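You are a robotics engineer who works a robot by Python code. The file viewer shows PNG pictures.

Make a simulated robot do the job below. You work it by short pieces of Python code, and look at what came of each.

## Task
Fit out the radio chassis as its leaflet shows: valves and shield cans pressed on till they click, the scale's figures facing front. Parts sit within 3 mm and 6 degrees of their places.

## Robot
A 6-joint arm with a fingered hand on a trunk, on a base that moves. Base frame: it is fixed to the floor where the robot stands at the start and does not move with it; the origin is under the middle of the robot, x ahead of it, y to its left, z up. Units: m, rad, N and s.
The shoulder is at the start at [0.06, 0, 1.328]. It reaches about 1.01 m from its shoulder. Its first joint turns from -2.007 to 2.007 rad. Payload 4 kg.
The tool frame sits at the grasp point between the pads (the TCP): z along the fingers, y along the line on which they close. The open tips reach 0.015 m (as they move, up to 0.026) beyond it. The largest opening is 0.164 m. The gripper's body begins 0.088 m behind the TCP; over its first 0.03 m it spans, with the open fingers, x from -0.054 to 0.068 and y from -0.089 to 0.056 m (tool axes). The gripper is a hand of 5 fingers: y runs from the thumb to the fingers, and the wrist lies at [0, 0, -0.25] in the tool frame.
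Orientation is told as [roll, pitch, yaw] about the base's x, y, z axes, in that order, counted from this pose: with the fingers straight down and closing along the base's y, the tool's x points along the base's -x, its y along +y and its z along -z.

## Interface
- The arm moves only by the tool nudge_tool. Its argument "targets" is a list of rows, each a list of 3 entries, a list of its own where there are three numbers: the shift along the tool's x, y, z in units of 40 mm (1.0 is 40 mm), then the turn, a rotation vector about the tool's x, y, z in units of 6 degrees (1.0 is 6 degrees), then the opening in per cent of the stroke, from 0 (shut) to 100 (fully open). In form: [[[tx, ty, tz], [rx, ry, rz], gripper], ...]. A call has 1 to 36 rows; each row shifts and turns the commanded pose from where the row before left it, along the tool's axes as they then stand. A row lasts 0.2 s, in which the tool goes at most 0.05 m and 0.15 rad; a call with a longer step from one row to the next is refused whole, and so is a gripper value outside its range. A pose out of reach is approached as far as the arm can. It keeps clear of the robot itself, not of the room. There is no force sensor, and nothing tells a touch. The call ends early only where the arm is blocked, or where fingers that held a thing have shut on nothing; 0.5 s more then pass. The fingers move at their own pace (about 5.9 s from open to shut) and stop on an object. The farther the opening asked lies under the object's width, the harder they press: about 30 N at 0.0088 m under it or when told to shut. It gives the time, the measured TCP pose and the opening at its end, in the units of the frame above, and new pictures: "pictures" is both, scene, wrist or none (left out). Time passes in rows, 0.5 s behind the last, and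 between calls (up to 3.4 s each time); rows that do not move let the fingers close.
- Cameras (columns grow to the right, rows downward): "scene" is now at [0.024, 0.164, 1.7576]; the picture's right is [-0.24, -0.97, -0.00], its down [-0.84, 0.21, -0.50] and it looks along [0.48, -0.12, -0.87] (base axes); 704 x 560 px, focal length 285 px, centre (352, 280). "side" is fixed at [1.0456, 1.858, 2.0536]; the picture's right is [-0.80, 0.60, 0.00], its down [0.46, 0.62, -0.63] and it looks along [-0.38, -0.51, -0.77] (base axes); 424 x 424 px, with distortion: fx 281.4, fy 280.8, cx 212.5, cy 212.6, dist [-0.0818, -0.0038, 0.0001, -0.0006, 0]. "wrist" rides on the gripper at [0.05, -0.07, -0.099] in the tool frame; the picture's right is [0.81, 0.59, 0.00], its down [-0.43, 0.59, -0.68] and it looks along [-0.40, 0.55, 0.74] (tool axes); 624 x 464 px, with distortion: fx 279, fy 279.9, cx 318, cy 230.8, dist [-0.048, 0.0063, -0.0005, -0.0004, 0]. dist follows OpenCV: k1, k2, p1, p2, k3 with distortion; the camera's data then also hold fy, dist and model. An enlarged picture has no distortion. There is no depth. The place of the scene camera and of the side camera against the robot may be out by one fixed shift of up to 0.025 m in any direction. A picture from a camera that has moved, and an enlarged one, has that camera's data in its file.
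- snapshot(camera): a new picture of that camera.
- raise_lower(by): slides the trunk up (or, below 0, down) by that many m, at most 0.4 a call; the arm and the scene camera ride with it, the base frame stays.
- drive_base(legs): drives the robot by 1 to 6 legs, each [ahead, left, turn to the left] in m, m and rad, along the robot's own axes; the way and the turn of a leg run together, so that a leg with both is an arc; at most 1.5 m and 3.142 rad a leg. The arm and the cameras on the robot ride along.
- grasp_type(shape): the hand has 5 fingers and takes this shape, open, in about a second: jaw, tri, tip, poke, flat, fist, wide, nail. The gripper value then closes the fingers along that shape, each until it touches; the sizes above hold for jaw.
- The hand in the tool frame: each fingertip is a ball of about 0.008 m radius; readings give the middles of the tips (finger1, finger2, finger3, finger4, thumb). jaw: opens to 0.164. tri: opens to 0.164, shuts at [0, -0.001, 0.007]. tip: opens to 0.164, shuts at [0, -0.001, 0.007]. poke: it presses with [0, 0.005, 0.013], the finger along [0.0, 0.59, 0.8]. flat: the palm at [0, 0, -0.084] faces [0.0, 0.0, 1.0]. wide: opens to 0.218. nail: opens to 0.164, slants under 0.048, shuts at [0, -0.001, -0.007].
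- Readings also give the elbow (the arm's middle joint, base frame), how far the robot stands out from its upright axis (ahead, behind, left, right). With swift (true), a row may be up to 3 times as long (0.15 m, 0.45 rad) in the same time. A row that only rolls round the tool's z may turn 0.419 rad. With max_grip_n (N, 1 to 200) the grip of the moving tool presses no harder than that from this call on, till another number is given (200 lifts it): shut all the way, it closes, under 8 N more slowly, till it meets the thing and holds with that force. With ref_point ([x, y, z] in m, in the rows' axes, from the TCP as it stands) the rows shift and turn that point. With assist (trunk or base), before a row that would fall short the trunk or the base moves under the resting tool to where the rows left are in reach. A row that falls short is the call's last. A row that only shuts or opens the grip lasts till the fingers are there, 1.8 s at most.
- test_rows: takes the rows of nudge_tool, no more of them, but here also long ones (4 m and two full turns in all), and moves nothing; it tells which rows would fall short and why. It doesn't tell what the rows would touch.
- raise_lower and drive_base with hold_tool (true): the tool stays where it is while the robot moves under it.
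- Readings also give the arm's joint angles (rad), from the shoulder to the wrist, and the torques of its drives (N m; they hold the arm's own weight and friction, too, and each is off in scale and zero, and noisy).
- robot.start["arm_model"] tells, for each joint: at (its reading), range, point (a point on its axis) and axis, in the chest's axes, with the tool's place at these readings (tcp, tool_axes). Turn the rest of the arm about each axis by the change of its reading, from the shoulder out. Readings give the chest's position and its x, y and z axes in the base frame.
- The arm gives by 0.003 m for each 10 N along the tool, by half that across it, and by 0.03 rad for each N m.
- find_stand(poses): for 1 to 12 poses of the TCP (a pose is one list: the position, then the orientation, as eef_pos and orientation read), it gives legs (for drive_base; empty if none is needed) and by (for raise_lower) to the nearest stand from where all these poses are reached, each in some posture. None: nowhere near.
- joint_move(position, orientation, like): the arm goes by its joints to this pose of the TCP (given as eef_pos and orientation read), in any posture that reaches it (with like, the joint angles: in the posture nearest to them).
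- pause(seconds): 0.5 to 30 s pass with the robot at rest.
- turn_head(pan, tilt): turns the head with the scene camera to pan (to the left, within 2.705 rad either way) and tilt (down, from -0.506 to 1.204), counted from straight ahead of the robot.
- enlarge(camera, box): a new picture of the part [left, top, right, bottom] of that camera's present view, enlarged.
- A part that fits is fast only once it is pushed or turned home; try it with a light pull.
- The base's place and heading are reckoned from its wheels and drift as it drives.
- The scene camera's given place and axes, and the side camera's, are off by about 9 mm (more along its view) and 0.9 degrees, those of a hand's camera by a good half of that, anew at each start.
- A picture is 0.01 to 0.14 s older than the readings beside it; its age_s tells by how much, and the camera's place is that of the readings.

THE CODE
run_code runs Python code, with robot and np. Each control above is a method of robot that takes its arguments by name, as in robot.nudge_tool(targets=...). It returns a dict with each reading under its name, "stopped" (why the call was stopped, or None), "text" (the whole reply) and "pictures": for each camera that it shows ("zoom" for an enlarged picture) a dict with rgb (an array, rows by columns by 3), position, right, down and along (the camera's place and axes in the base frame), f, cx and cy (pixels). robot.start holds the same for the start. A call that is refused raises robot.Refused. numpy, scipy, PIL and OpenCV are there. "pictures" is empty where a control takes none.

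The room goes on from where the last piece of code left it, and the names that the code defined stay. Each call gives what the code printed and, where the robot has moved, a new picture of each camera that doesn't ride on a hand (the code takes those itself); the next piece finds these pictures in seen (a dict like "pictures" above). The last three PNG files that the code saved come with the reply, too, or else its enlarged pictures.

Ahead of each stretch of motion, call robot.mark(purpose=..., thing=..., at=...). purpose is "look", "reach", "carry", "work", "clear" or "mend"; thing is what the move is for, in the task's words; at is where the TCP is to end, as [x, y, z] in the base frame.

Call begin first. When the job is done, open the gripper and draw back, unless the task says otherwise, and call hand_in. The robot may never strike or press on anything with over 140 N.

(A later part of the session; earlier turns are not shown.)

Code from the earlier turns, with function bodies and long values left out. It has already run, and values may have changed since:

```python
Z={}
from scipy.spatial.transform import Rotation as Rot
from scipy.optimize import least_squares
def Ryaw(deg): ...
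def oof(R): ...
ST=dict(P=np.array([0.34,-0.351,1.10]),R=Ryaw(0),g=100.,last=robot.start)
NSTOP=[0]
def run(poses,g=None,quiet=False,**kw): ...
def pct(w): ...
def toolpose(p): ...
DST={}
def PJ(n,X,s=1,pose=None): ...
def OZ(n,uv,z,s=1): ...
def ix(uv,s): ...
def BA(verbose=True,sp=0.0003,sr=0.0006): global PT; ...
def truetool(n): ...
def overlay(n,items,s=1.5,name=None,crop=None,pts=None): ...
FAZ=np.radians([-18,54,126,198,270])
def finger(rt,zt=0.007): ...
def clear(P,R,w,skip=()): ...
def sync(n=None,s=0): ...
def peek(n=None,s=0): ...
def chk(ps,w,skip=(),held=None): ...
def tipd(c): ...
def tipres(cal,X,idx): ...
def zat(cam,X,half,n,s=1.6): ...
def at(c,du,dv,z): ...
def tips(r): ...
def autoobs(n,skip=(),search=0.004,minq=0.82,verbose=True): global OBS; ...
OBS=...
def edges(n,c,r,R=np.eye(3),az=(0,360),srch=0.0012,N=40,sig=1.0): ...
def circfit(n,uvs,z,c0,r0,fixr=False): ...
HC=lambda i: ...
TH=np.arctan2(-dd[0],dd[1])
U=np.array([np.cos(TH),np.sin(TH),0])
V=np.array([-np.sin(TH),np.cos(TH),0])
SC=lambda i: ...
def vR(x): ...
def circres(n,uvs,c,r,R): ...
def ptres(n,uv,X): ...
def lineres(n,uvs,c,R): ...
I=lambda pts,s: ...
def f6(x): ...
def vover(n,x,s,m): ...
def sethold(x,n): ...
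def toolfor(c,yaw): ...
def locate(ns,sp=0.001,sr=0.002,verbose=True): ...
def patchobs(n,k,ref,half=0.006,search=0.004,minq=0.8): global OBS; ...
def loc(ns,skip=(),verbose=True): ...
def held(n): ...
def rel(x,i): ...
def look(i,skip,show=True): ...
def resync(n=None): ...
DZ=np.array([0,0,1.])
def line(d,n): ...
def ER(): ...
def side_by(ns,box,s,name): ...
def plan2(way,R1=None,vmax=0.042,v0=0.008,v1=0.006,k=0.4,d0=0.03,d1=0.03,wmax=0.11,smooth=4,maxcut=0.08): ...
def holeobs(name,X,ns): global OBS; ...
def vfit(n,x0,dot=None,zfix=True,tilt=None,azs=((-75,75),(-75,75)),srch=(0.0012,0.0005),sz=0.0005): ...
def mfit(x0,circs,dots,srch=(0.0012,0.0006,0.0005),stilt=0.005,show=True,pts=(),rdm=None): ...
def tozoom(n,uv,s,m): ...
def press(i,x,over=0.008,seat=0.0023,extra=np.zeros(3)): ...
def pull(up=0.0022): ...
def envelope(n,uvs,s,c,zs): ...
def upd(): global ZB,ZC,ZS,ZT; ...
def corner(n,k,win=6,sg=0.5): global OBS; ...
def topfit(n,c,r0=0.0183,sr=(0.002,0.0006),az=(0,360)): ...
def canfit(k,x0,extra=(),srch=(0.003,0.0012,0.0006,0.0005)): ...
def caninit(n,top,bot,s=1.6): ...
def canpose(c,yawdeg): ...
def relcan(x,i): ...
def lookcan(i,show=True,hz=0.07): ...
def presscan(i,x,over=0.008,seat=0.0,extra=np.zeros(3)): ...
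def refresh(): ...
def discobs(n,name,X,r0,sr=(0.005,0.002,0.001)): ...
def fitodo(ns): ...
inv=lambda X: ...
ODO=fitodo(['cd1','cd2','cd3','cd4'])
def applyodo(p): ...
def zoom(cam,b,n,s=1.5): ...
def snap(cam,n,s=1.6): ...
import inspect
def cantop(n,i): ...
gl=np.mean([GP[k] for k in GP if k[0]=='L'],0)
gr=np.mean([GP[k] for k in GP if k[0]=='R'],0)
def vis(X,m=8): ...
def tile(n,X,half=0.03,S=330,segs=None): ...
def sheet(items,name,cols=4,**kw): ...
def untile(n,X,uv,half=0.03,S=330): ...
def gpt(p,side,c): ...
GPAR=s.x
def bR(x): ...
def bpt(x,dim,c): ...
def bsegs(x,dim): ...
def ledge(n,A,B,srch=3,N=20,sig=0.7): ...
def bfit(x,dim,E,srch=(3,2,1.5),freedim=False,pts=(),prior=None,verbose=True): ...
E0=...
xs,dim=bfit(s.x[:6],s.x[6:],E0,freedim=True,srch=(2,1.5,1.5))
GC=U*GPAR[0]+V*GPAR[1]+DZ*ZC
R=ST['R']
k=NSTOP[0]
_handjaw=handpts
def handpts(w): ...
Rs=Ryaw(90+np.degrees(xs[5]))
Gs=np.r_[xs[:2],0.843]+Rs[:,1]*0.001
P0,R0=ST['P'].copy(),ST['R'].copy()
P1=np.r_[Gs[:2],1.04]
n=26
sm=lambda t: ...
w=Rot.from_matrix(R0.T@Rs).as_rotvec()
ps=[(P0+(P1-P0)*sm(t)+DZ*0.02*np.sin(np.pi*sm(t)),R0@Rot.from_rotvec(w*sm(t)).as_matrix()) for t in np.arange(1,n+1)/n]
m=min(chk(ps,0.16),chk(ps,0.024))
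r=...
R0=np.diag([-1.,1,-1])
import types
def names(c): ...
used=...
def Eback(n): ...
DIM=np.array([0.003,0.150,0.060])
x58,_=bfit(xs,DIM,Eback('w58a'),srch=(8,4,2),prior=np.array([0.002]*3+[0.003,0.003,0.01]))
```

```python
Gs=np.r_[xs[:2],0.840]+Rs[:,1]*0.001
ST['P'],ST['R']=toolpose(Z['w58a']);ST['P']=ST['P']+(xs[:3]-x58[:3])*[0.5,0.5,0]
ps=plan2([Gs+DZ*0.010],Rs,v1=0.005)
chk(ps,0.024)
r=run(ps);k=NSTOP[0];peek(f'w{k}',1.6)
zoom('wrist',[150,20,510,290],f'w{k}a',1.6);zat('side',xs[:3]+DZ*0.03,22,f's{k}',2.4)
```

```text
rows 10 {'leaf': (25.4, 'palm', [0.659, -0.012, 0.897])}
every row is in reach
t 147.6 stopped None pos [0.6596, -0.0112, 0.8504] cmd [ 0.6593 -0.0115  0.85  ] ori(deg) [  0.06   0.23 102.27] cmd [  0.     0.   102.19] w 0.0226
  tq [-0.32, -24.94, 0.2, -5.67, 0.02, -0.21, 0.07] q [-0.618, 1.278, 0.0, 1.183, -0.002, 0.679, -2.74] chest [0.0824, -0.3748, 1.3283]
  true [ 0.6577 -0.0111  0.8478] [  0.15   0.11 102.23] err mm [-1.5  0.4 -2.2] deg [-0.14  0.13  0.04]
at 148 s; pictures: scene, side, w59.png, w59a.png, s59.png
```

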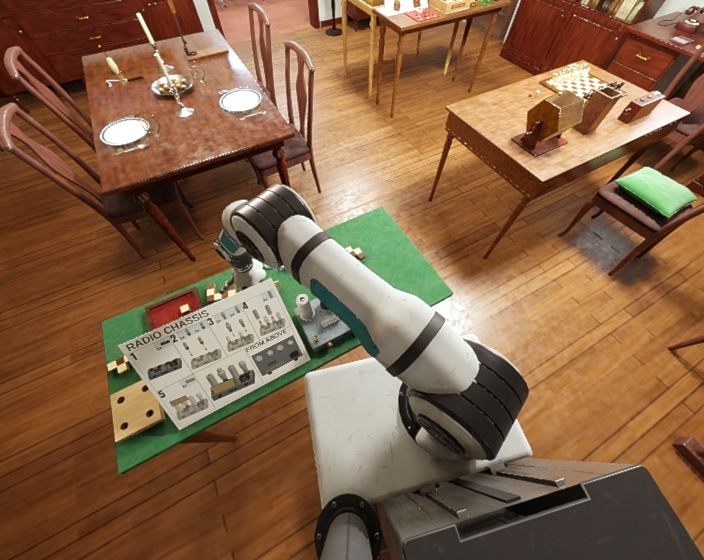

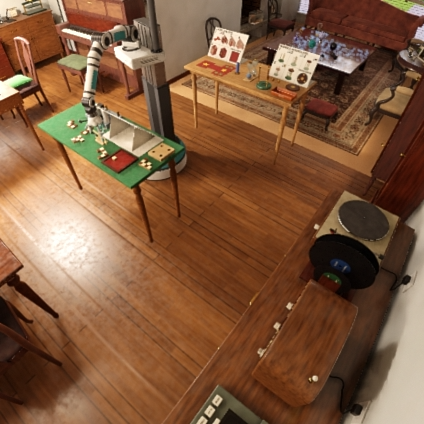

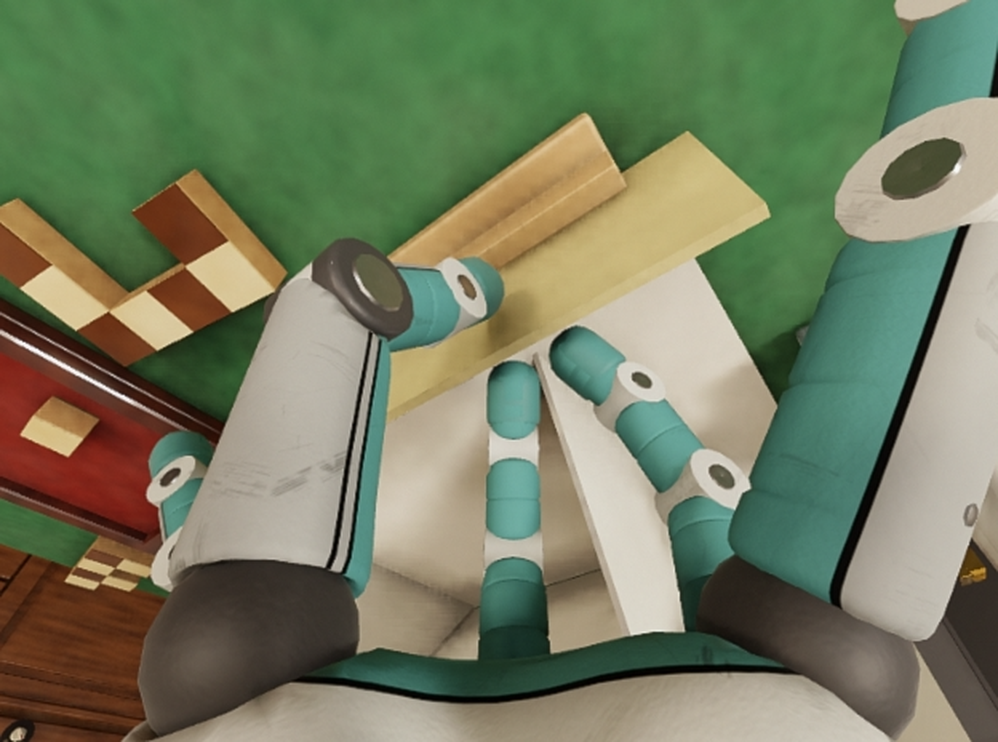

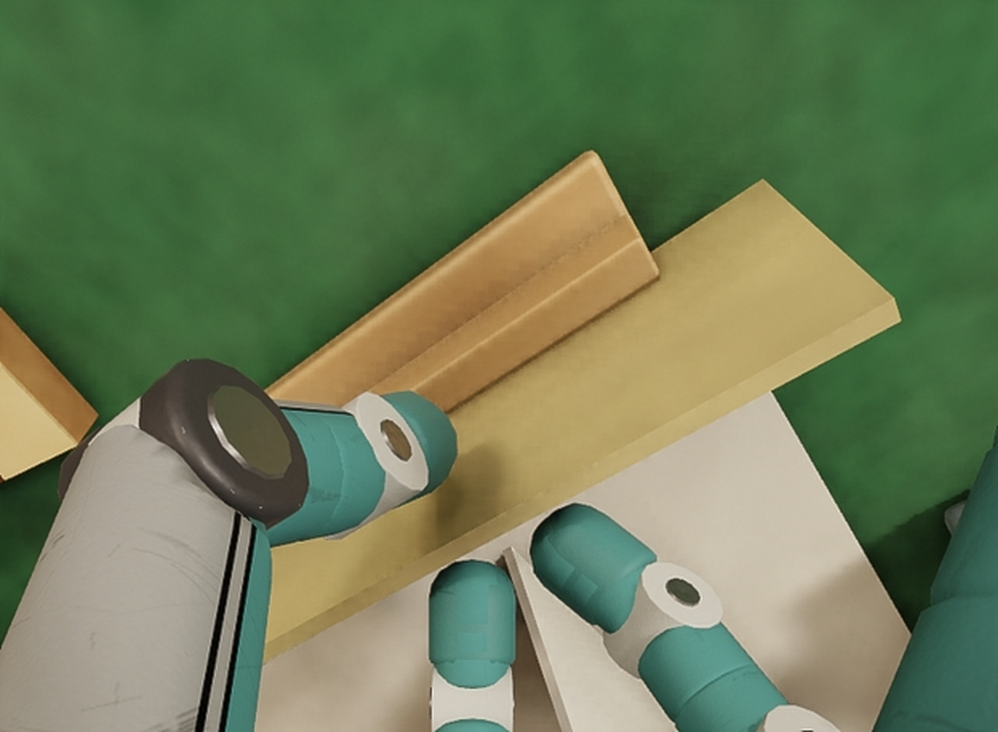

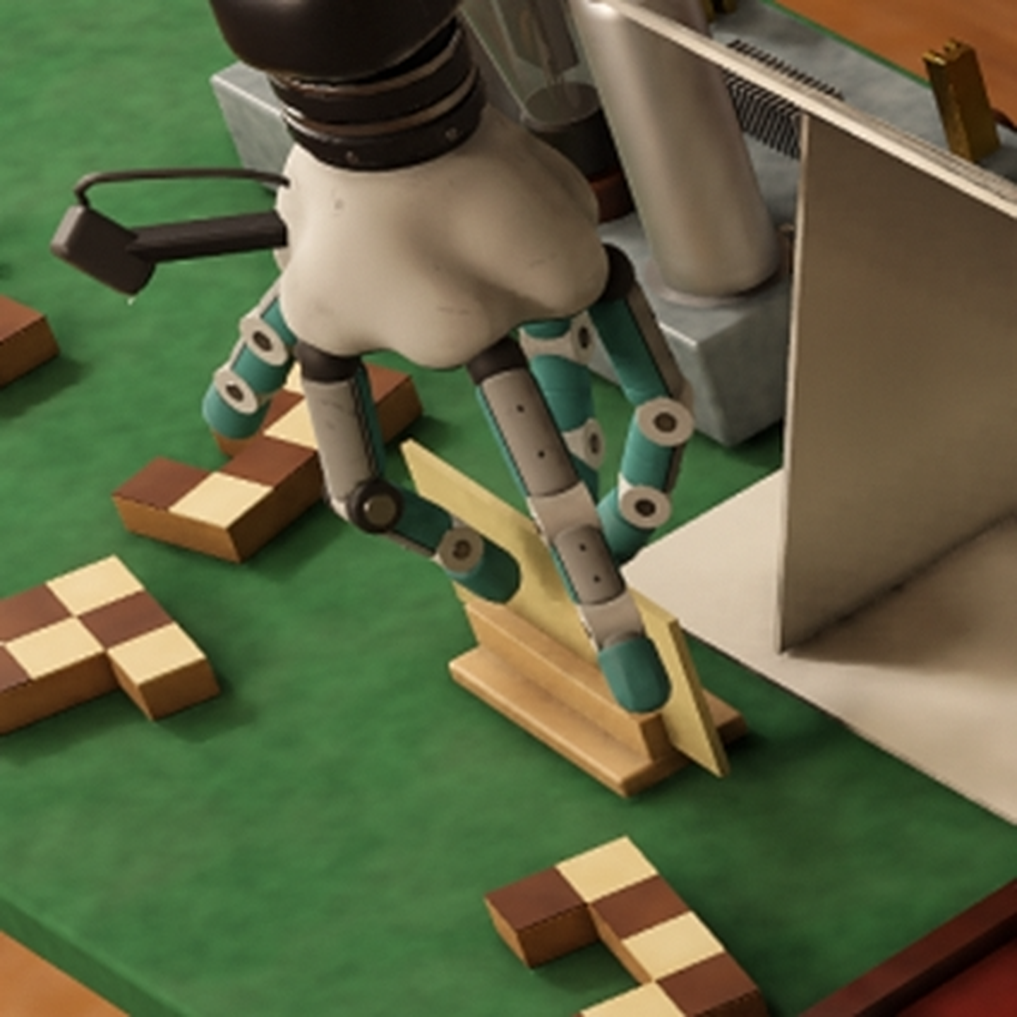

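```python
DST[('wrist',59)]=np.zeros(6)
def Ehand(n): return [(n,(-1,-0.97,1),(-1,-0.25,1)),(n,(-1,0.3,1),(-1,0.6,1)),(n,(1,-1,-0.9),(1,-1,0.9)),(n,(1,-0.97,-1),(1,-0.75,-1))]
pts59=[('w59a',(1,-1,-1),ix((763,179),1.6)),('w59a',(1,-1,1),ix((896,298),1.6)),('w59a',(-1,-1,1),ix((902,320),1.6))]
s=least_squares(lambda p:np.concatenate([PJ(n,bpt(p,DIM,c))-q for n,c,q in pts59]+[(p[3:]-xs[3:])/0.002]),xs,x_scale=0.001);print(s.x,s.fun.round(1))
for dm in([0.003,0.15,0.06],[0.0035,0.15,0.06],[0.004,0.15,0.06]):
    x59,_=bfit(s.x,np.array(dm),Ehand('w59a'),srch=(5,3,2),pts=pts59,prior=np.array([0.01]*3+[0.02,0.02,0.02]))
    P,R=truetool('w59a');print('  inhand',R.T@(x59[:3]-P),[(PJ(n,bpt(x59,dm,c))-q).round(1) for n,c,q in pts59])
sheet([('w58a',bpt(x58,DIM,(0,1,0))),('w58a',bpt(x58,DIM,(0,-1,0)))],'shS.png',cols=2,half=0.02,S=600)
sheet([('w59a',bpt(x59,DIM,(0,-1,1))),('w59a',bpt(x59,DIM,(0,-1,-1)))],'shS2.png',cols=2,half=0.012,S=600)
```

```text
[ 0.6596 -0.0086  0.8198 -0.0008  0.0015  0.2128] [-0.2 -0.   0.2  1.4 -0.1 -1.4 -0.1  0.1 -0. ]
bfit [ 0.6639 -0.0057  0.8285] [-0.99  2.37 12.69] [  3. 150.  60.] [(19, 0.0, 0.16), (16, 0.12, 0.39), (20, 0.09, 0.11), (20, -0.08, 0.14)]
  inhand [-0.0041 -0.0072  0.0193] [array([-0.2, -0.7]), array([0.1, 1.2]), array([ 0.6, -0.3])]
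bfit [ 0.6603 -0.0082  0.8211] [-0.27  0.54 12.18] [  3.5 150.   60. ] [(18, 0.08, 0.11), (20, -0.0, 0.18), (20, -0.01, 0.06), (20, -0.09, 0.09)]
  inhand [-0.0024 -0.0032  0.0267] [array([-0.1, -0.6]), array([-0.1,  0.7]), array([ 0.3, -0.1])]
bfit [ 0.6578 -0.0099  0.816 ] [ 0.24 -0.6  11.78] [  4. 150.  60.] [(19, -0.1, 0.13), (20, 0.01, 0.21), (20, -0.05, 0.11), (20, -0.1, 0.08)]
  inhand [-0.0013 -0.0004  0.0317] [array([-0.1, -0.4]), array([-0.5, -0. ]), array([0. , 0.2])]
at 148 s; pictures: shS.png, shS2.png
```

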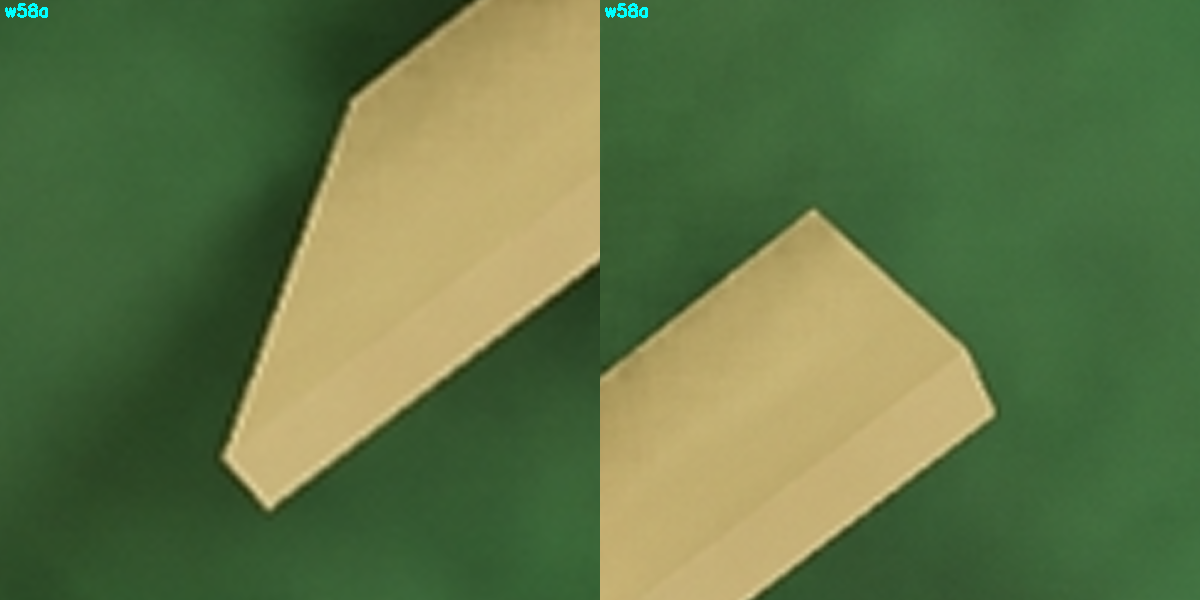

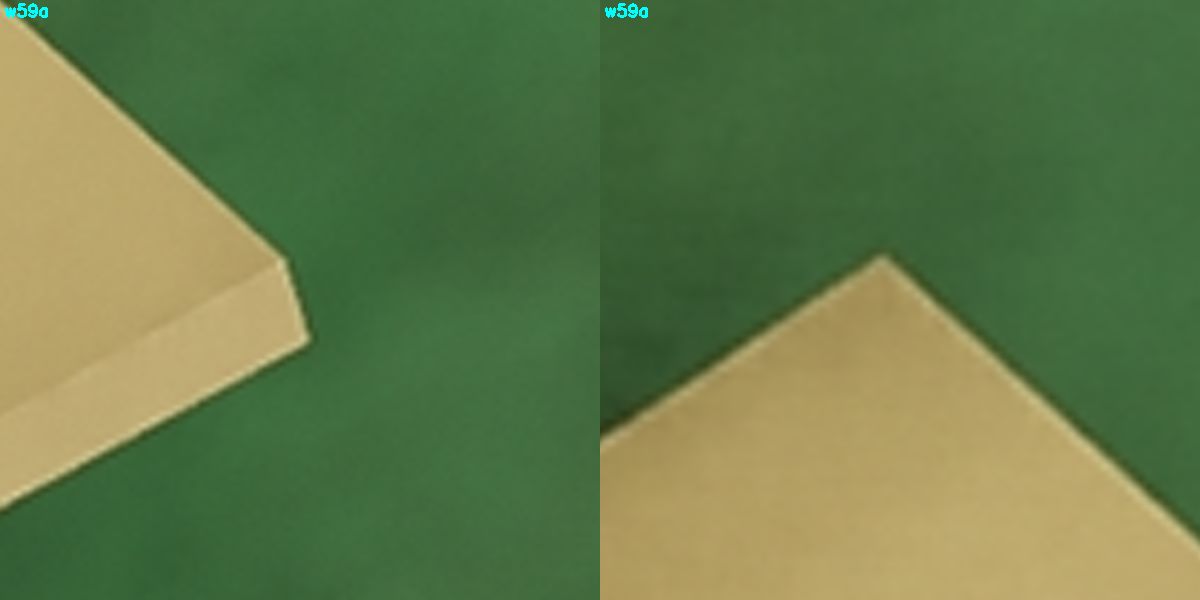

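```python
cl,cr=bpt(x58,DIM,(0,1,0)),bpt(x58,DIM,(0,-1,0));ct,cb=bpt(x59,DIM,(0,-1,1)),bpt(x59,DIM,(0,-1,-1))
SP=[('w58a',c,untile('w58a',X,uv,0.02,600)) for X,c,uv in[(cl,(1,1,-1),(352,100)),(cl,(1,1,1),(221,458)),(cl,(-1,1,1),(269,512)),(cr,(1,-1,-1),(214,208)),(cr,(1,-1,1),(366,348)),(cr,(-1,-1,1),(396,413))]]
SP+=[('w59a',c,untile('w59a',X,uv,0.012,600)) for X,c,uv in[(ct,(1,-1,1),(286,258)),(ct,(-1,-1,1),(311,341)),(cb,(1,-1,-1),(284,254))]]
def jfit(x,dim,E,pts,keys,srch=(3,2,1.5),sdim=0.01,sp=0.0012,sr=0.002,prior=None,fixed=(),verbose=True):
    p=np.r_[x,dim,np.concatenate([DST.get(k,np.zeros(6)) for k in keys]+[np.zeros(0)])]
    def setd(p):
        for i,k in enumerate(keys): DST[k]=p[9+6*i:15+6*i].copy()
    fo=[o for o in OBS if o[0] in fixed and o[1] in PT]
    for sr_ in srch:
        ob=[]
        for n,a,b in (E if sr_ else []):
            a,b=np.array(a,float),np.array(b,float);e=ledge(n,bpt(p,p[6:9],a),bpt(p,p[6:9],b),sr_,N=12)
            if e: ob.append((n,np.array([a*(1-t)+b*t for t,_,_ in e]),np.array([q for _,q,_ in e]),np.array([m for _,_,m in e])))
        def res(p): return [((PJ(n,bpt(p,p[6:9],c))-q)*m).sum(1) for n,c,q,m in ob]
        def f(p):
            setd(p)
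            return np.concatenate(res(p)+[(PJ(n,bpt(p,p[6:9],c))-q)*2 for n,c,q in pts]+[(PJ(o[0],PT[o[1]])-o[2])/max(o[3],0.5) for o in fo]+[(p[6:9]-dim)/sdim,p[9:]/np.tile([sp]*3+[sr]*3,len(keys))]+([(p[:6]-x)/prior] if prior is not None else []))
        s=least_squares(f,p,x_scale=0.001,loss='soft_l1',f_scale=1.0);p=s.x;setd(p)
    if verbose:
        print('jfit',p[:3],np.degrees(p[3:6]).round(2),(p[6:9]*1000).round(2),(p[9:]*1000).round(1));print('  ',[(o[0],len(r_),round(float(np.median(r_)),2),round(float(r_.std()),2)) for o,r_ in zip(ob,res(p))],[(PJ(n,bpt(p,p[6:9],c))-q).round(1).tolist() for n,c,q in pts])
    return p[:6],p[6:9]
EA=[e for e in E0 if e[0]!='w51d']+Eback('w58a')+Ehand('w59a')+[('w59a',(1,-0.97,1),(1,-0.5,1))]
xs2,dim2=jfit(xs,np.array([0.004,0.15,0.06]),EA,SP,[('wrist',58),('wrist',59)],srch=(0,3,2,1.5),prior=np.array([0.001]*3+[0.01]*3))
P,R=truetool('w59a');print(P,np.degrees(oof(R)),'inhand',R.T@(xs2[:3]-P),R.T@bR(xs2))
```

```text
jfit [ 0.6602 -0.0112  0.8168] [-0.04 -0.02 12.07] [  4.13 149.56  60.85] [ 0.1 -2.4  0.3 -0.4  0.4  0.2  0.1 -1.3 -2.5  0.3  0.5 -1.4]
   [('w0s', 11, -0.06, 0.09), ('w0s', 11, 0.01, 0.09), ('w0s', 12, -0.08, 0.08), ('w0s', 12, 0.17, 0.09), ('w0s', 12, 0.01, 0.5), ('sSc', 12, 0.01, 0.13), ('sSc', 12, 0.32, 0.09), ('sSc', 11, 0.14, 0.18), ('sSc', 12, -0.01, 0.17), ('sSc', 12, -0.25, 0.13), ('w58a', 12, 0.05, 0.09), ('w58a', 12, -0.0, 0.08), ('w58a', 12, -0.07, 0.09), ('w58a', 12, 0.14, 0.09), ('w58a', 12, -0.06, 0.09), ('w59a', 11, -0.08, 0.13), ('w59a', 12, -0.09, 0.28), ('w59a', 12, -0.12, 0.07), ('w59a', 12, -0.0, 0.08), ('w59a', 12, 0.06, 0.1)] [[-0.0, -0.3], [0.1, 0.1], [-0.3, -0.2], [-0.3, 0.1], [0.1, -0.1], [0.0, 0.0], [-0.2, -0.0], [-0.0, 0.0], [-0.1, -0.0]]
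[ 0.6602 -0.0124  0.8487] [  0.1207   0.0957 102.311 ] inhand [-0.0011 -0.0004  0.0319] [[ 0.0041 -1.      0.0009]
 [-1.     -0.0041  0.0025]
 [-0.0025 -0.0009 -1.    ]]
at 148 s; pictures: none, as the robot has not moved
```

```python
xs=xs2;DIM=dim2.copy()
resync('w59a');Rs=Ryaw(90+np.degrees(xs[5]));Gs=np.r_[xs[:2],0.8402]+Rs[:,1]*0.001
Pa=ST['P'].copy()
ps=[(Pa+(Gs-Pa)*0.6,Rs),(Gs,Rs),(Gs,Rs),(Gs,Rs)]
r=run(ps,[ST['g'],ST['g'],pct(0.014),0.],max_grip_n=15);print(r['fingertips'])
k=NSTOP[0];zoom('wrist',[150,20,510,290],f'w{k}a',1.6);zat('side',xs[:3]+DZ*0.03,22,f's{k}',2.4)
```

```text
t 151.1 stopped None pos [0.6596, -0.011, 0.8416] cmd [ 0.6592 -0.0115  0.8402] ori(deg) [ -0.17  -0.29 101.76] cmd [  0.     0.   102.07] w 0.0001
  tq [0.19, -25.08, -0.35, -6.2, 0.02, -0.14, -0.02] q [-0.618, 1.297, 0.0, 1.171, 0.007, 0.667, -2.738] chest [0.0823, -0.3749, 1.3283]
[[0.1005, -0.0331, -0.0014], [0.0058, 0.0082, 0.0066], [-0.0058, 0.0074, 0.0068], [-0.1003, -0.0332, -0.0009], [-0.001, -0.0071, 0.006]]
at 151 s; pictures: scene, side, w60a.png, s60.png
```

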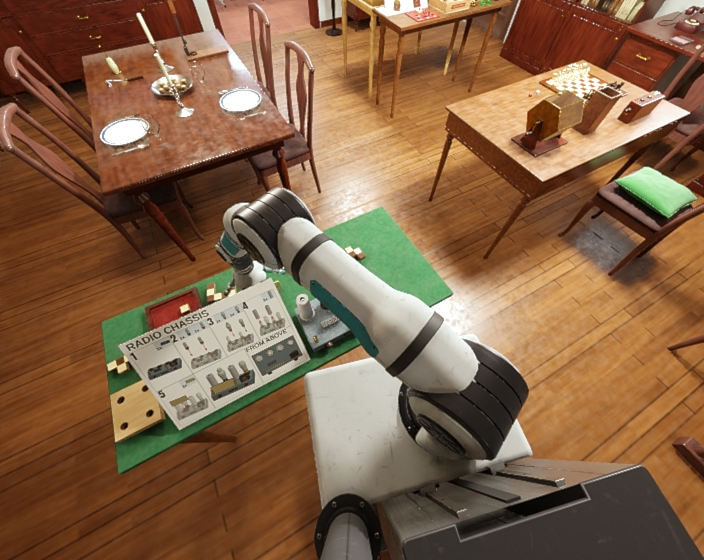

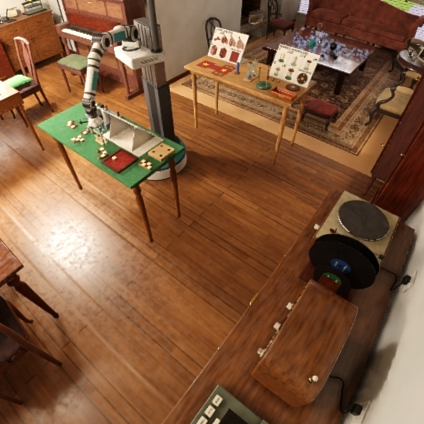

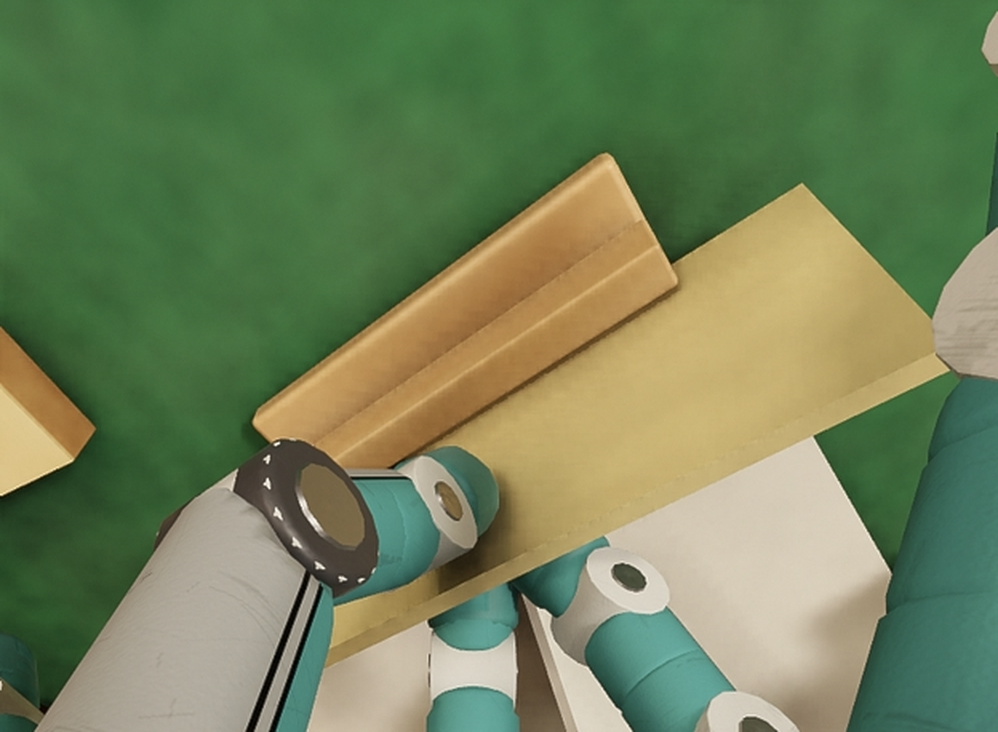

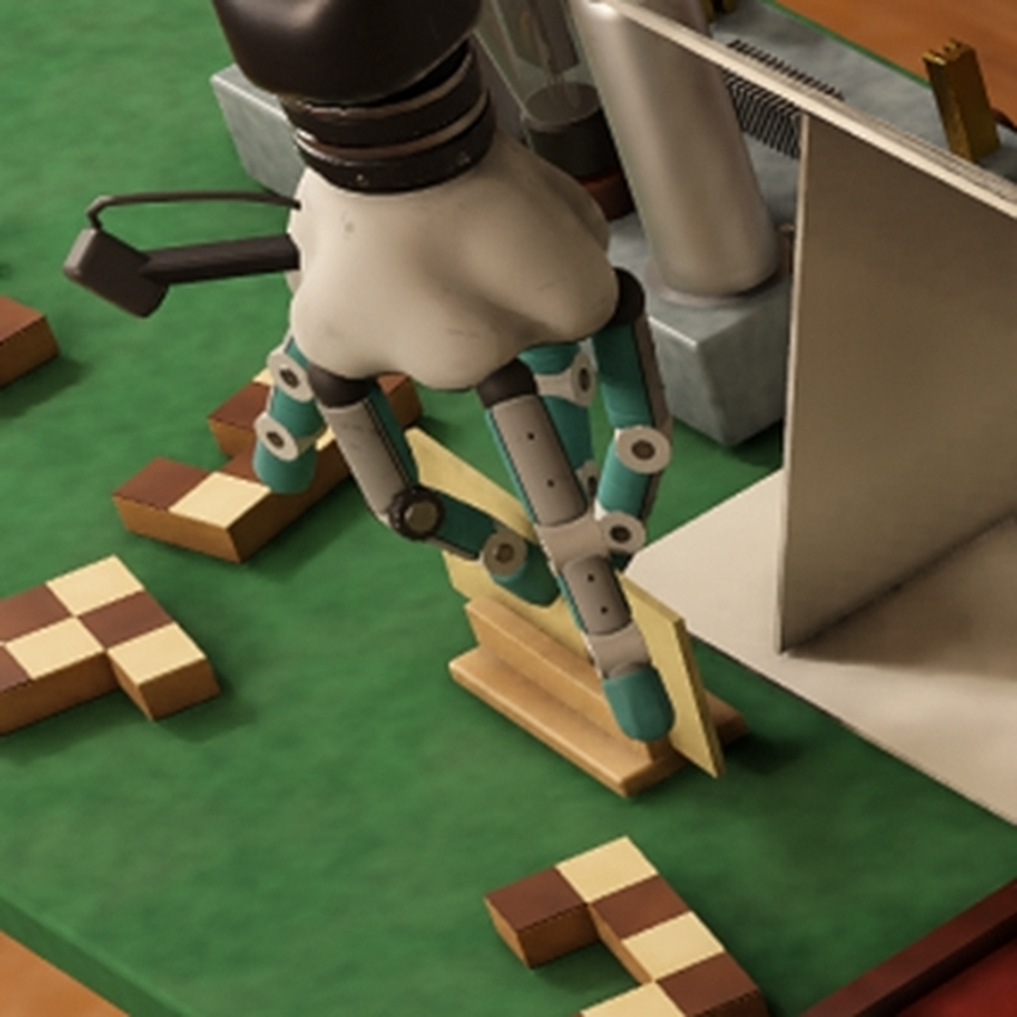

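```python
def Ehand(n): return [(n,(-1,-0.9,1),(-1,0.5,1)),(n,(1,-1,-0.9),(1,-1,0.6)),(n,(1,-0.97,-1),(1,-0.72,-1)),(n,(1,-0.9,1),(1,-0.65,1))]
def Eside(n): return [(n,(-1,-0.95,1),(-1,-0.35,1)),(n,(-1,0.72,1),(-1,0.95,1)),(n,(-1,1,-0.9),(-1,1,0.9)),(n,(1,1,-0.9),(1,1,0.9)),(n,(1,0.97,-1),(1,0.8,-1)),(n,(1,-1,-0.9),(1,-1,-0.6))]
pts=[('w60a',(1,-1,-1),ix((802,183),1.6)),('s60',(1,1,-1),ix((717,779),2.4)),('s60',(-1,-1,1),ix((418,429),2.4)),('s60',(-1,1,1),ix((684,618),2.4))]
DST[('wrist',60)]=np.zeros(6)
x60,_=jfit(xs,DIM,[],pts,[('wrist',60)],srch=(0,),sdim=1e-6,prior=np.array([0.002]*3+[0.05]*3))
x60,_=jfit(x60,DIM,Ehand('w60a')+Eside('s60'),pts[:1],[('wrist',60)],srch=(8,4,2,1.5),sdim=1e-6,prior=np.array([0.002]*3+[0.05]*3))
P,R=truetool('w60a');print(P,np.degrees(oof(R)),'inhand',R.T@(x60[:3]-P))
sheet([('w60a',x60[:3]),('s60',x60[:3])],'shS.png',cols=2,half=0.13,S=700,segs=bsegs(x60,DIM))
```

```text
jfit [ 0.6588 -0.012   0.8175] [-1.47 -2.32 11.49] [  4.13 149.56  60.85] [-0.9 -1.9 -0.2  0.4 -0.2 -0.3]
   [] [[-0.0, -0.1], [0.2, -0.0], [0.1, -0.1], [-0.2, 0.1]]
jfit [ 0.6591 -0.0121  0.818 ] [-1.91 -2.38 11.79] [  4.13 149.56  60.85] [-0.6 -2.2 -0.4  0.7  0.4 -0.7]
   [('w60a', 12, -0.08, 0.11), ('w60a', 12, 0.09, 0.1), ('w60a', 12, -0.04, 0.06), ('w60a', 10, 0.15, 0.22), ('s60', 12, 0.0, 0.07), ('s60', 12, -0.01, 0.05), ('s60', 10, 0.07, 0.16), ('s60', 12, -0.15, 0.12), ('s60', 12, -0.01, 0.12), ('s60', 12, 0.15, 0.09)] [[0.1, -0.4]]
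[ 0.6593 -0.0107  0.8397] [ -0.1459  -0.2365 101.7868] inhand [0.0014 0.0005 0.0217]
at 151 s; pictures: shS.png
```

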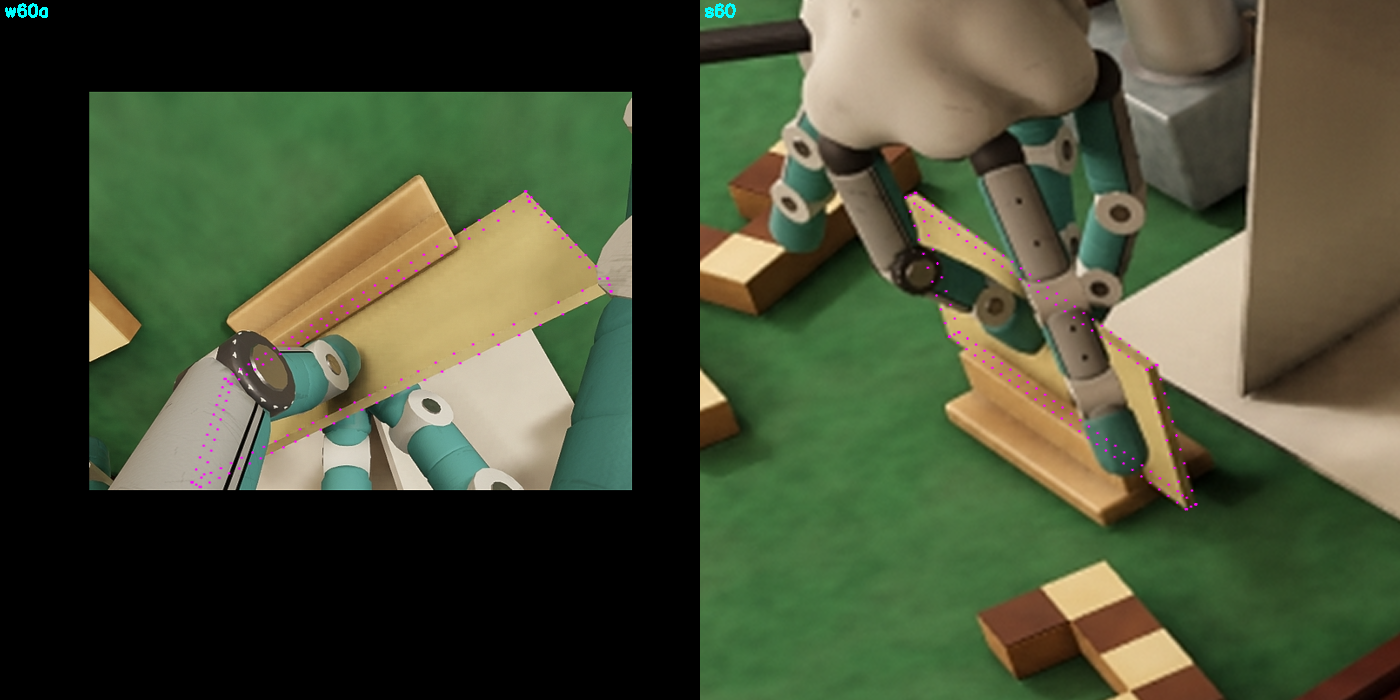

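```python
AM=robot.start['arm_model']
def FK(q,chest,Rch):
    pts=np.array(AM['point'],float);ax=np.array(AM['axis'],float);tcp=np.array(AM['tcp'],float);Rt=np.array(AM['tool_axes'],float).T
    for i in range(7):
        if np.linalg.norm(ax[i])<0.5: continue
        Q=Rot.from_rotvec(ax[i]/np.linalg.norm(ax[i])*(q[i]-AM['at'][i])).as_matrix();o=pts[i].copy()
        pts[i+1:]=(pts[i+1:]-o)@Q.T+o;ax[i+1:]=ax[i+1:]@Q.T;tcp=Q@(tcp-o)+o;Rt=Q@Rt
    return pts@Rch.T+chest,Rch@tcp+chest,Rch@Rt
def IK(P,R,chest,Rch,q0):
    def f(q):
        _,p,r=FK(q,chest,Rch);return np.r_[(p-P)*10,Rot.from_matrix(r@R.T).as_rotvec(),q[2]]
    s=least_squares(f,q0);return s.x,s.cost
rl=ST['last'];chest=np.array(rl['chest position']);Rch=np.array(rl['chest axes']).T
print(FK(rl['joint angles'],chest,Rch)[1],rl['eef_pos'])
ST['hp']=R.T@(x60[:3]-P);ST['hR']=R.T@bR(x60)
YG=TH+GPAR[2]
def scpose(h,du=0,dv=0):
    R=Rot.from_euler('z',YG).as_matrix()@ST['hR'].T;return GC+U*du+V*dv+DZ*(h+DIM[2]/2)-R@ST['hp'],R
camo=np.array(seen['scene']['position'])
def segd(a,b,c,d):
    t=np.linspace(0,1,80)[:,None];A=a*(1-t)+b*t;B=c*(1-t)+d*t;return np.linalg.norm(A[:,None]-B[None],axis=2).min()
for dx,dy in[(0,0),(0,-0.12),(0,-0.16),(0,-0.2),(0,-0.24),(-0.04,-0.2),(-0.08,-0.2),(-0.08,-0.24),(-0.15,-0.24),(-0.205,-0.237)]:
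    d=np.array([dx,dy,0]);out=[]
    for h in(0.046,0):
        q,c=IK(*scpose(h),chest+d,Rch,[-0.6,0.8,0,2,0,0.3,-2.7]);J=FK(q,chest+d,Rch)[0];out.append(q.round(2))
        if h: out.append([[round(segd(camo+d,g_,J[a],J[b]),3) for a,b in[(1,3),(3,5)]] for g_ in(gl,gr)])
    print(dx,dy,out[0],np.array(out[1]).tolist(),out[2])
```

```text
[ 0.659  -0.0101  0.8433] [0.6596, -0.011, 0.8416]
0 0 [-0.36  0.72 -0.    2.3   0.28  0.16 -3.33] [[0.139, 0.154], [0.083, 0.116]] [-0.36  0.87 -0.    2.24  0.55  0.08 -3.6 ]
0 -0.12 [-0.64  0.77 -0.    2.14  0.2   0.26 -2.96] [[0.132, 0.142], [0.082, 0.131]] [-0.64  0.9   0.    2.08  0.27  0.19 -3.03]
0 -0.16 [-0.72  0.79 -0.    2.06  0.17  0.31 -2.86] [[0.128, 0.139], [0.08, 0.135]] [-0.72  0.92  0.    2.    0.22  0.24 -2.91]
0 -0.2 [-0.78  0.83  0.    1.97  0.15  0.36 -2.77] [[0.123, 0.138], [0.078, 0.134]] [-0.78  0.95 -0.    1.92  0.18  0.3  -2.8 ]
0 -0.24 [-0.84  0.86 -0.    1.88  0.13  0.41 -2.69] [[0.119, 0.137], [0.075, 0.127]] [-0.84  0.98  0.    1.82  0.15  0.36 -2.71]
-0.04 -0.2 [-0.73  0.86 -0.    1.88  0.13  0.42 -2.8 ] [[0.127, 0.148], [0.079, 0.135]] [-0.73  0.98  0.    1.82  0.15  0.36 -2.82]
-0.08 -0.2 [-0.67  0.91 -0.    1.77  0.11  0.49 -2.83] [[0.129, 0.157], [0.079, 0.134]] [-0.67  1.02  0.    1.71  0.12  0.43 -2.85]
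-0.08 -0.24 [-0.73  0.95  0.    1.68  0.1   0.54 -2.77] [[0.126, 0.147], [0.076, 0.124]] [-0.73  1.06 -0.    1.62  0.11  0.49 -2.78]
-0.15 -0.24 [-0.65  1.04 -0.    1.46  0.08  0.66 -2.82] [[0.129, 0.144], [0.075, 0.112]] [-0.65  1.15  0.    1.39  0.09  0.62 -2.83]
-0.205 -0.237 [-0.6   1.14 -0.    1.25  0.07  0.77 -2.86] [[0.13, 0.139], [0.072, 0.098]] [-0.6   1.24  0.    1.19  0.07  0.74 -2.87]
at 151 s; pictures: none, as the robot has not moved
```

```python
resync('w60a');R=ST['R'];Pa=ST['P'].copy()
ps=plan2([Pa+bR(x60)[:,2]*0.035,np.r_[Pa[:2],1.035]],R,v0=0.005,v1=0.01)
chk(ps,0.004)
robot.mark(purpose='carry',thing='scale',at=scpose(0)[0].tolist())
r=run(ps);print(r['fingertips'])
k=NSTOP[0];zoom('wrist',[150,20,510,290],f'w{k}a',1.6);zat('side',ST['P']-DZ*0.02,22,f's{k}',2.4);zat('scene',ST['P']-DZ*0.02,36,f'c{k}',1.5)
```

```text
rows 10 {'leaf': (24.6, 'palm', [0.658, -0.01, 0.901])}
every row is in reach
t 153.6 stopped None pos [0.6585, -0.0078, 1.0402] cmd [ 0.6593 -0.0107  1.035 ] ori(deg) [ -0.23  -0.29 101.76] cmd [ -0.15  -0.24 101.79] w 0.001
  tq [0.21, -22.81, -0.55, -7.22, 0.04, 0.01, 0.03] q [-0.621, 0.887, 0.0, 1.382, 0.005, 0.867, -2.733] chest [0.082, -0.375, 1.3282]
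[[0.0892, -0.0291, 0.0052], [0.0063, 0.0075, 0.0073], [-0.0058, 0.0074, 0.0068], [-0.0899, -0.0288, 0.0052], [-0.001, -0.0071, 0.006]]
at 154 s; pictures: scene, side, w61a.png, s61.png, c61.png
```

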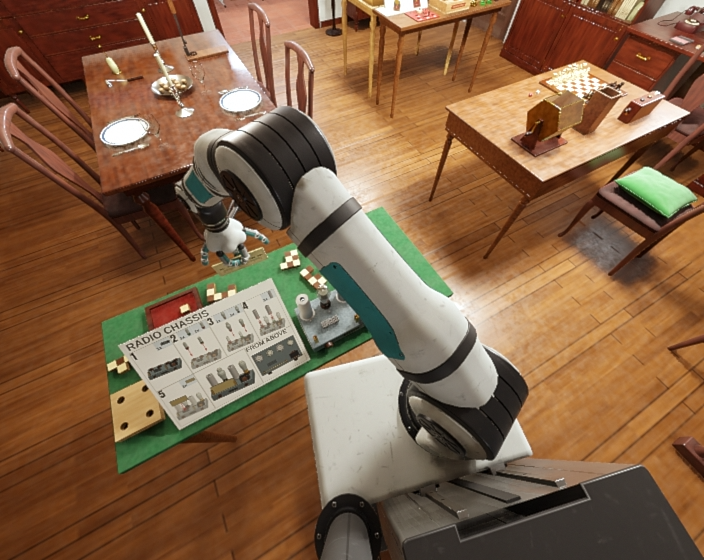

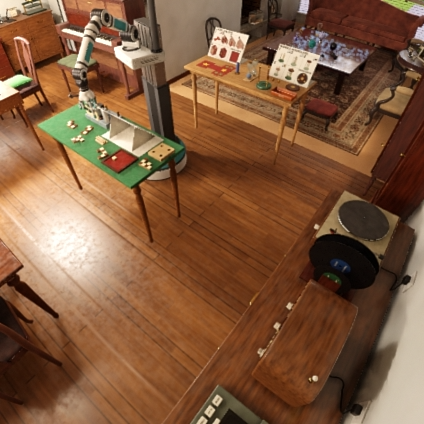

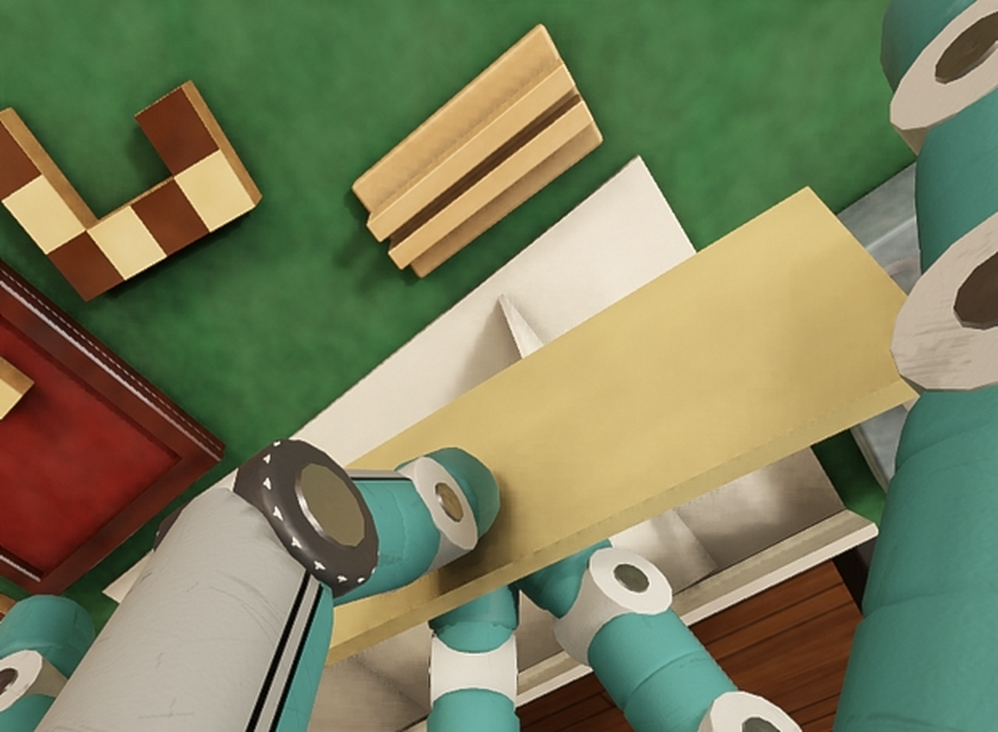

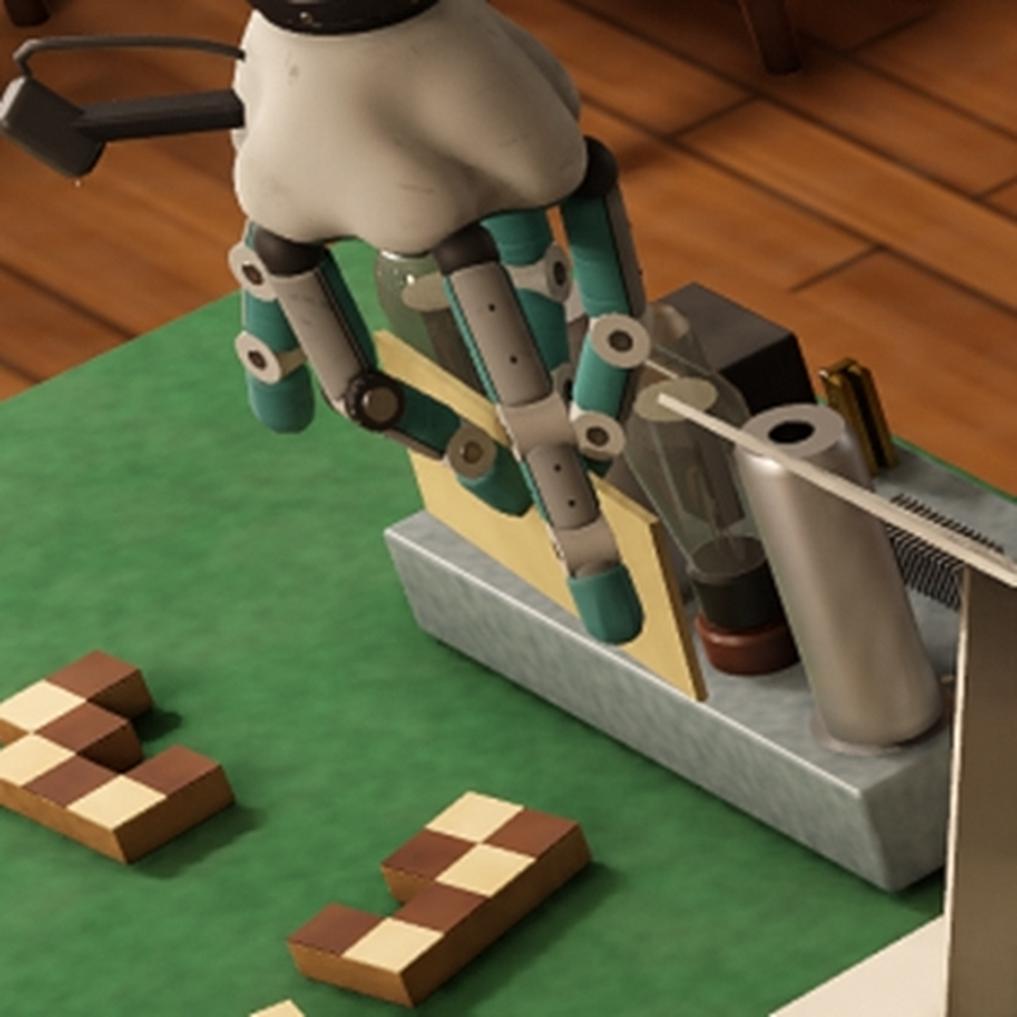

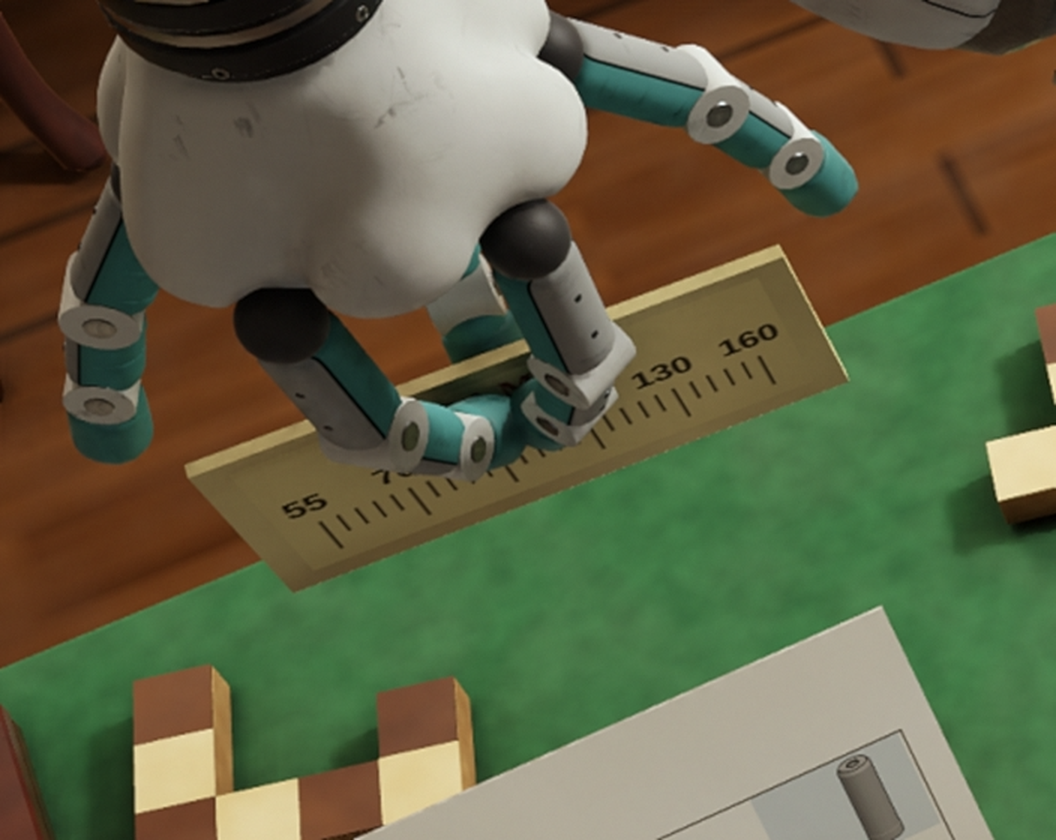

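```python
def heldbox(n):
    P,R=truetool(n);Rb=R@ST['hR'];yaw=np.arctan2(Rb[1,0],Rb[0,0]);w=Rot.from_matrix(Rot.from_euler('z',-yaw).as_matrix()@Rb).as_rotvec()
    return np.r_[P+R@ST['hp'],w[:2],yaw+w[2]]
def Ehand(n): return [(n,(-1,-0.8,1),(-1,0.5,1)),(n,(1,-1,-0.9),(1,-1,0.3)),(n,(1,-0.97,-1),(1,0.5,-1)),(n,(1,-0.97,-1),(1,-0.3,-1))]
def Escene(n): return [(n,(1,-0.95,1),(1,-0.55,1)),(n,(1,0.95,1),(1,0.65,1)),(n,(-1,-0.95,1),(-1,-0.55,1)),(n,(-1,0.95,1),(-1,0.65,1)),(n,(-1,-0.95,-1),(-1,0.95,-1)),(n,(-1,1,-0.9),(-1,1,0.9)),(n,(1,-1,-0.9),(1,-1,0.9))]
DST[('wrist',61)]=np.zeros(6);DST[('scene',61)]=np.zeros(6)
pts=[('w61a',(1,-1,-1),ix((807,186),1.6)),('s61',(1,1,-1),ix((698,701),2.4)),('s61',(-1,-1,1),ix((385,329),2.4)),('s61',(-1,1,1),ix((662,519),2.4)),('c61',(1,1,1),ix((185,465),1.5)),('c61',(-1,1,-1),ix((295,592),1.5)),('c61',(1,-1,1),ix((779,245),1.5)),('c61',(-1,-1,-1),ix((847,382),1.5))]
keys=[('wrist',61),('scene',61)]
x61,_=jfit(heldbox('w61a'),DIM,[],pts,keys,srch=(0,),sdim=1e-6)
x61,d61=jfit(x61,DIM,Ehand('w61a')+Escene('c61')+Eside('s61')[1:]+[('s61',(1,-0.95,-1),(1,0.1,-1)),('s61',(-1,-0.95,1),(-1,-0.35,1))],pts[:1],keys,srch=(3,2,1.5),sdim=0.001)
P,R=truetool('w61a');print(P,np.degrees(oof(R)),'inhand',R.T@(x61[:3]-P),ST['hp'],np.degrees(Rot.from_matrix(R.T@bR(x61)@ST['hR'].T).as_rotvec()))
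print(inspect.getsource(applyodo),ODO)
```

```text
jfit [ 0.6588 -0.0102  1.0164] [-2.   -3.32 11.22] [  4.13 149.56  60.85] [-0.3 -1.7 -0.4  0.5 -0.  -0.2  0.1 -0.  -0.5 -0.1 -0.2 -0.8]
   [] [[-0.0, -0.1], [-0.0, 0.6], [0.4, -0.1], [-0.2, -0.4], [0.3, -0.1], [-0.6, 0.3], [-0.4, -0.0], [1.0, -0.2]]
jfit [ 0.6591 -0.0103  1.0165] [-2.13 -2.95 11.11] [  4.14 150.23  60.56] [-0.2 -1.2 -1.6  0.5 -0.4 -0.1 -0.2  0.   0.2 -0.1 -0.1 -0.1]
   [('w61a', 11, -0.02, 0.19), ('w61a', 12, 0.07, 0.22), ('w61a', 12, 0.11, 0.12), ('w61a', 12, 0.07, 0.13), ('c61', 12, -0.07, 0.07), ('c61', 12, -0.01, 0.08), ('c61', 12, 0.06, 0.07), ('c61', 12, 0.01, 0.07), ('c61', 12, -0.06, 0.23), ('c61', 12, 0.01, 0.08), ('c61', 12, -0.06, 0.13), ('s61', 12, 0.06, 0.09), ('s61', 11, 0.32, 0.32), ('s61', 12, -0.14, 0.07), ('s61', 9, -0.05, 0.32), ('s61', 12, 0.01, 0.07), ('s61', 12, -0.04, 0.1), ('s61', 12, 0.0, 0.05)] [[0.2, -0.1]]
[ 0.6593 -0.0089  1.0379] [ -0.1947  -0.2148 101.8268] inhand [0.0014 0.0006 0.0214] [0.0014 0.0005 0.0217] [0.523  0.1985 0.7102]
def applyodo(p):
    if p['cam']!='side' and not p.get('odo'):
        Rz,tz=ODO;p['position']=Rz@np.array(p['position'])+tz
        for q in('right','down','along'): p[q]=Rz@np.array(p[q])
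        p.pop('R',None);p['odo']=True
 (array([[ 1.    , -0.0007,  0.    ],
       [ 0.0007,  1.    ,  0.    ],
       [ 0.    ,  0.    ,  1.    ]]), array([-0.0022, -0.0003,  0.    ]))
at 154 s; pictures: none, as the robot has not moved
```

```python
DIM=d61.copy();ST['hp']=R.T@(x61[:3]-P);ST['hR']=R.T@bR(x61);ST['P'],ST['R']=P,R
snap('scene','c61f',0);snap('side','s61f',0)
ring=[np.array([0.08+0.33*np.cos(a),-0.62+0.33*np.sin(a),0]) for a in np.linspace(0,2*np.pi,40)]
overlay('c61f',[],1.4,pts=ring);zat('side',np.array([0.2,-0.7,0.2]),70,'s61g',0);overlay('s61g',[],2.4,pts=ring)
print(OZ('c61f',(399,347),0,1),min(clear(P+np.array([0,-t,0]),R,0.004)['leaf'] for t in np.linspace(0,0.24,25)))
```

```text
[ 0.5634 -0.6259  0.    ] (54.2, 'f3.2')
at 154 s; pictures: c61f_o.png, s61g_o.png
```

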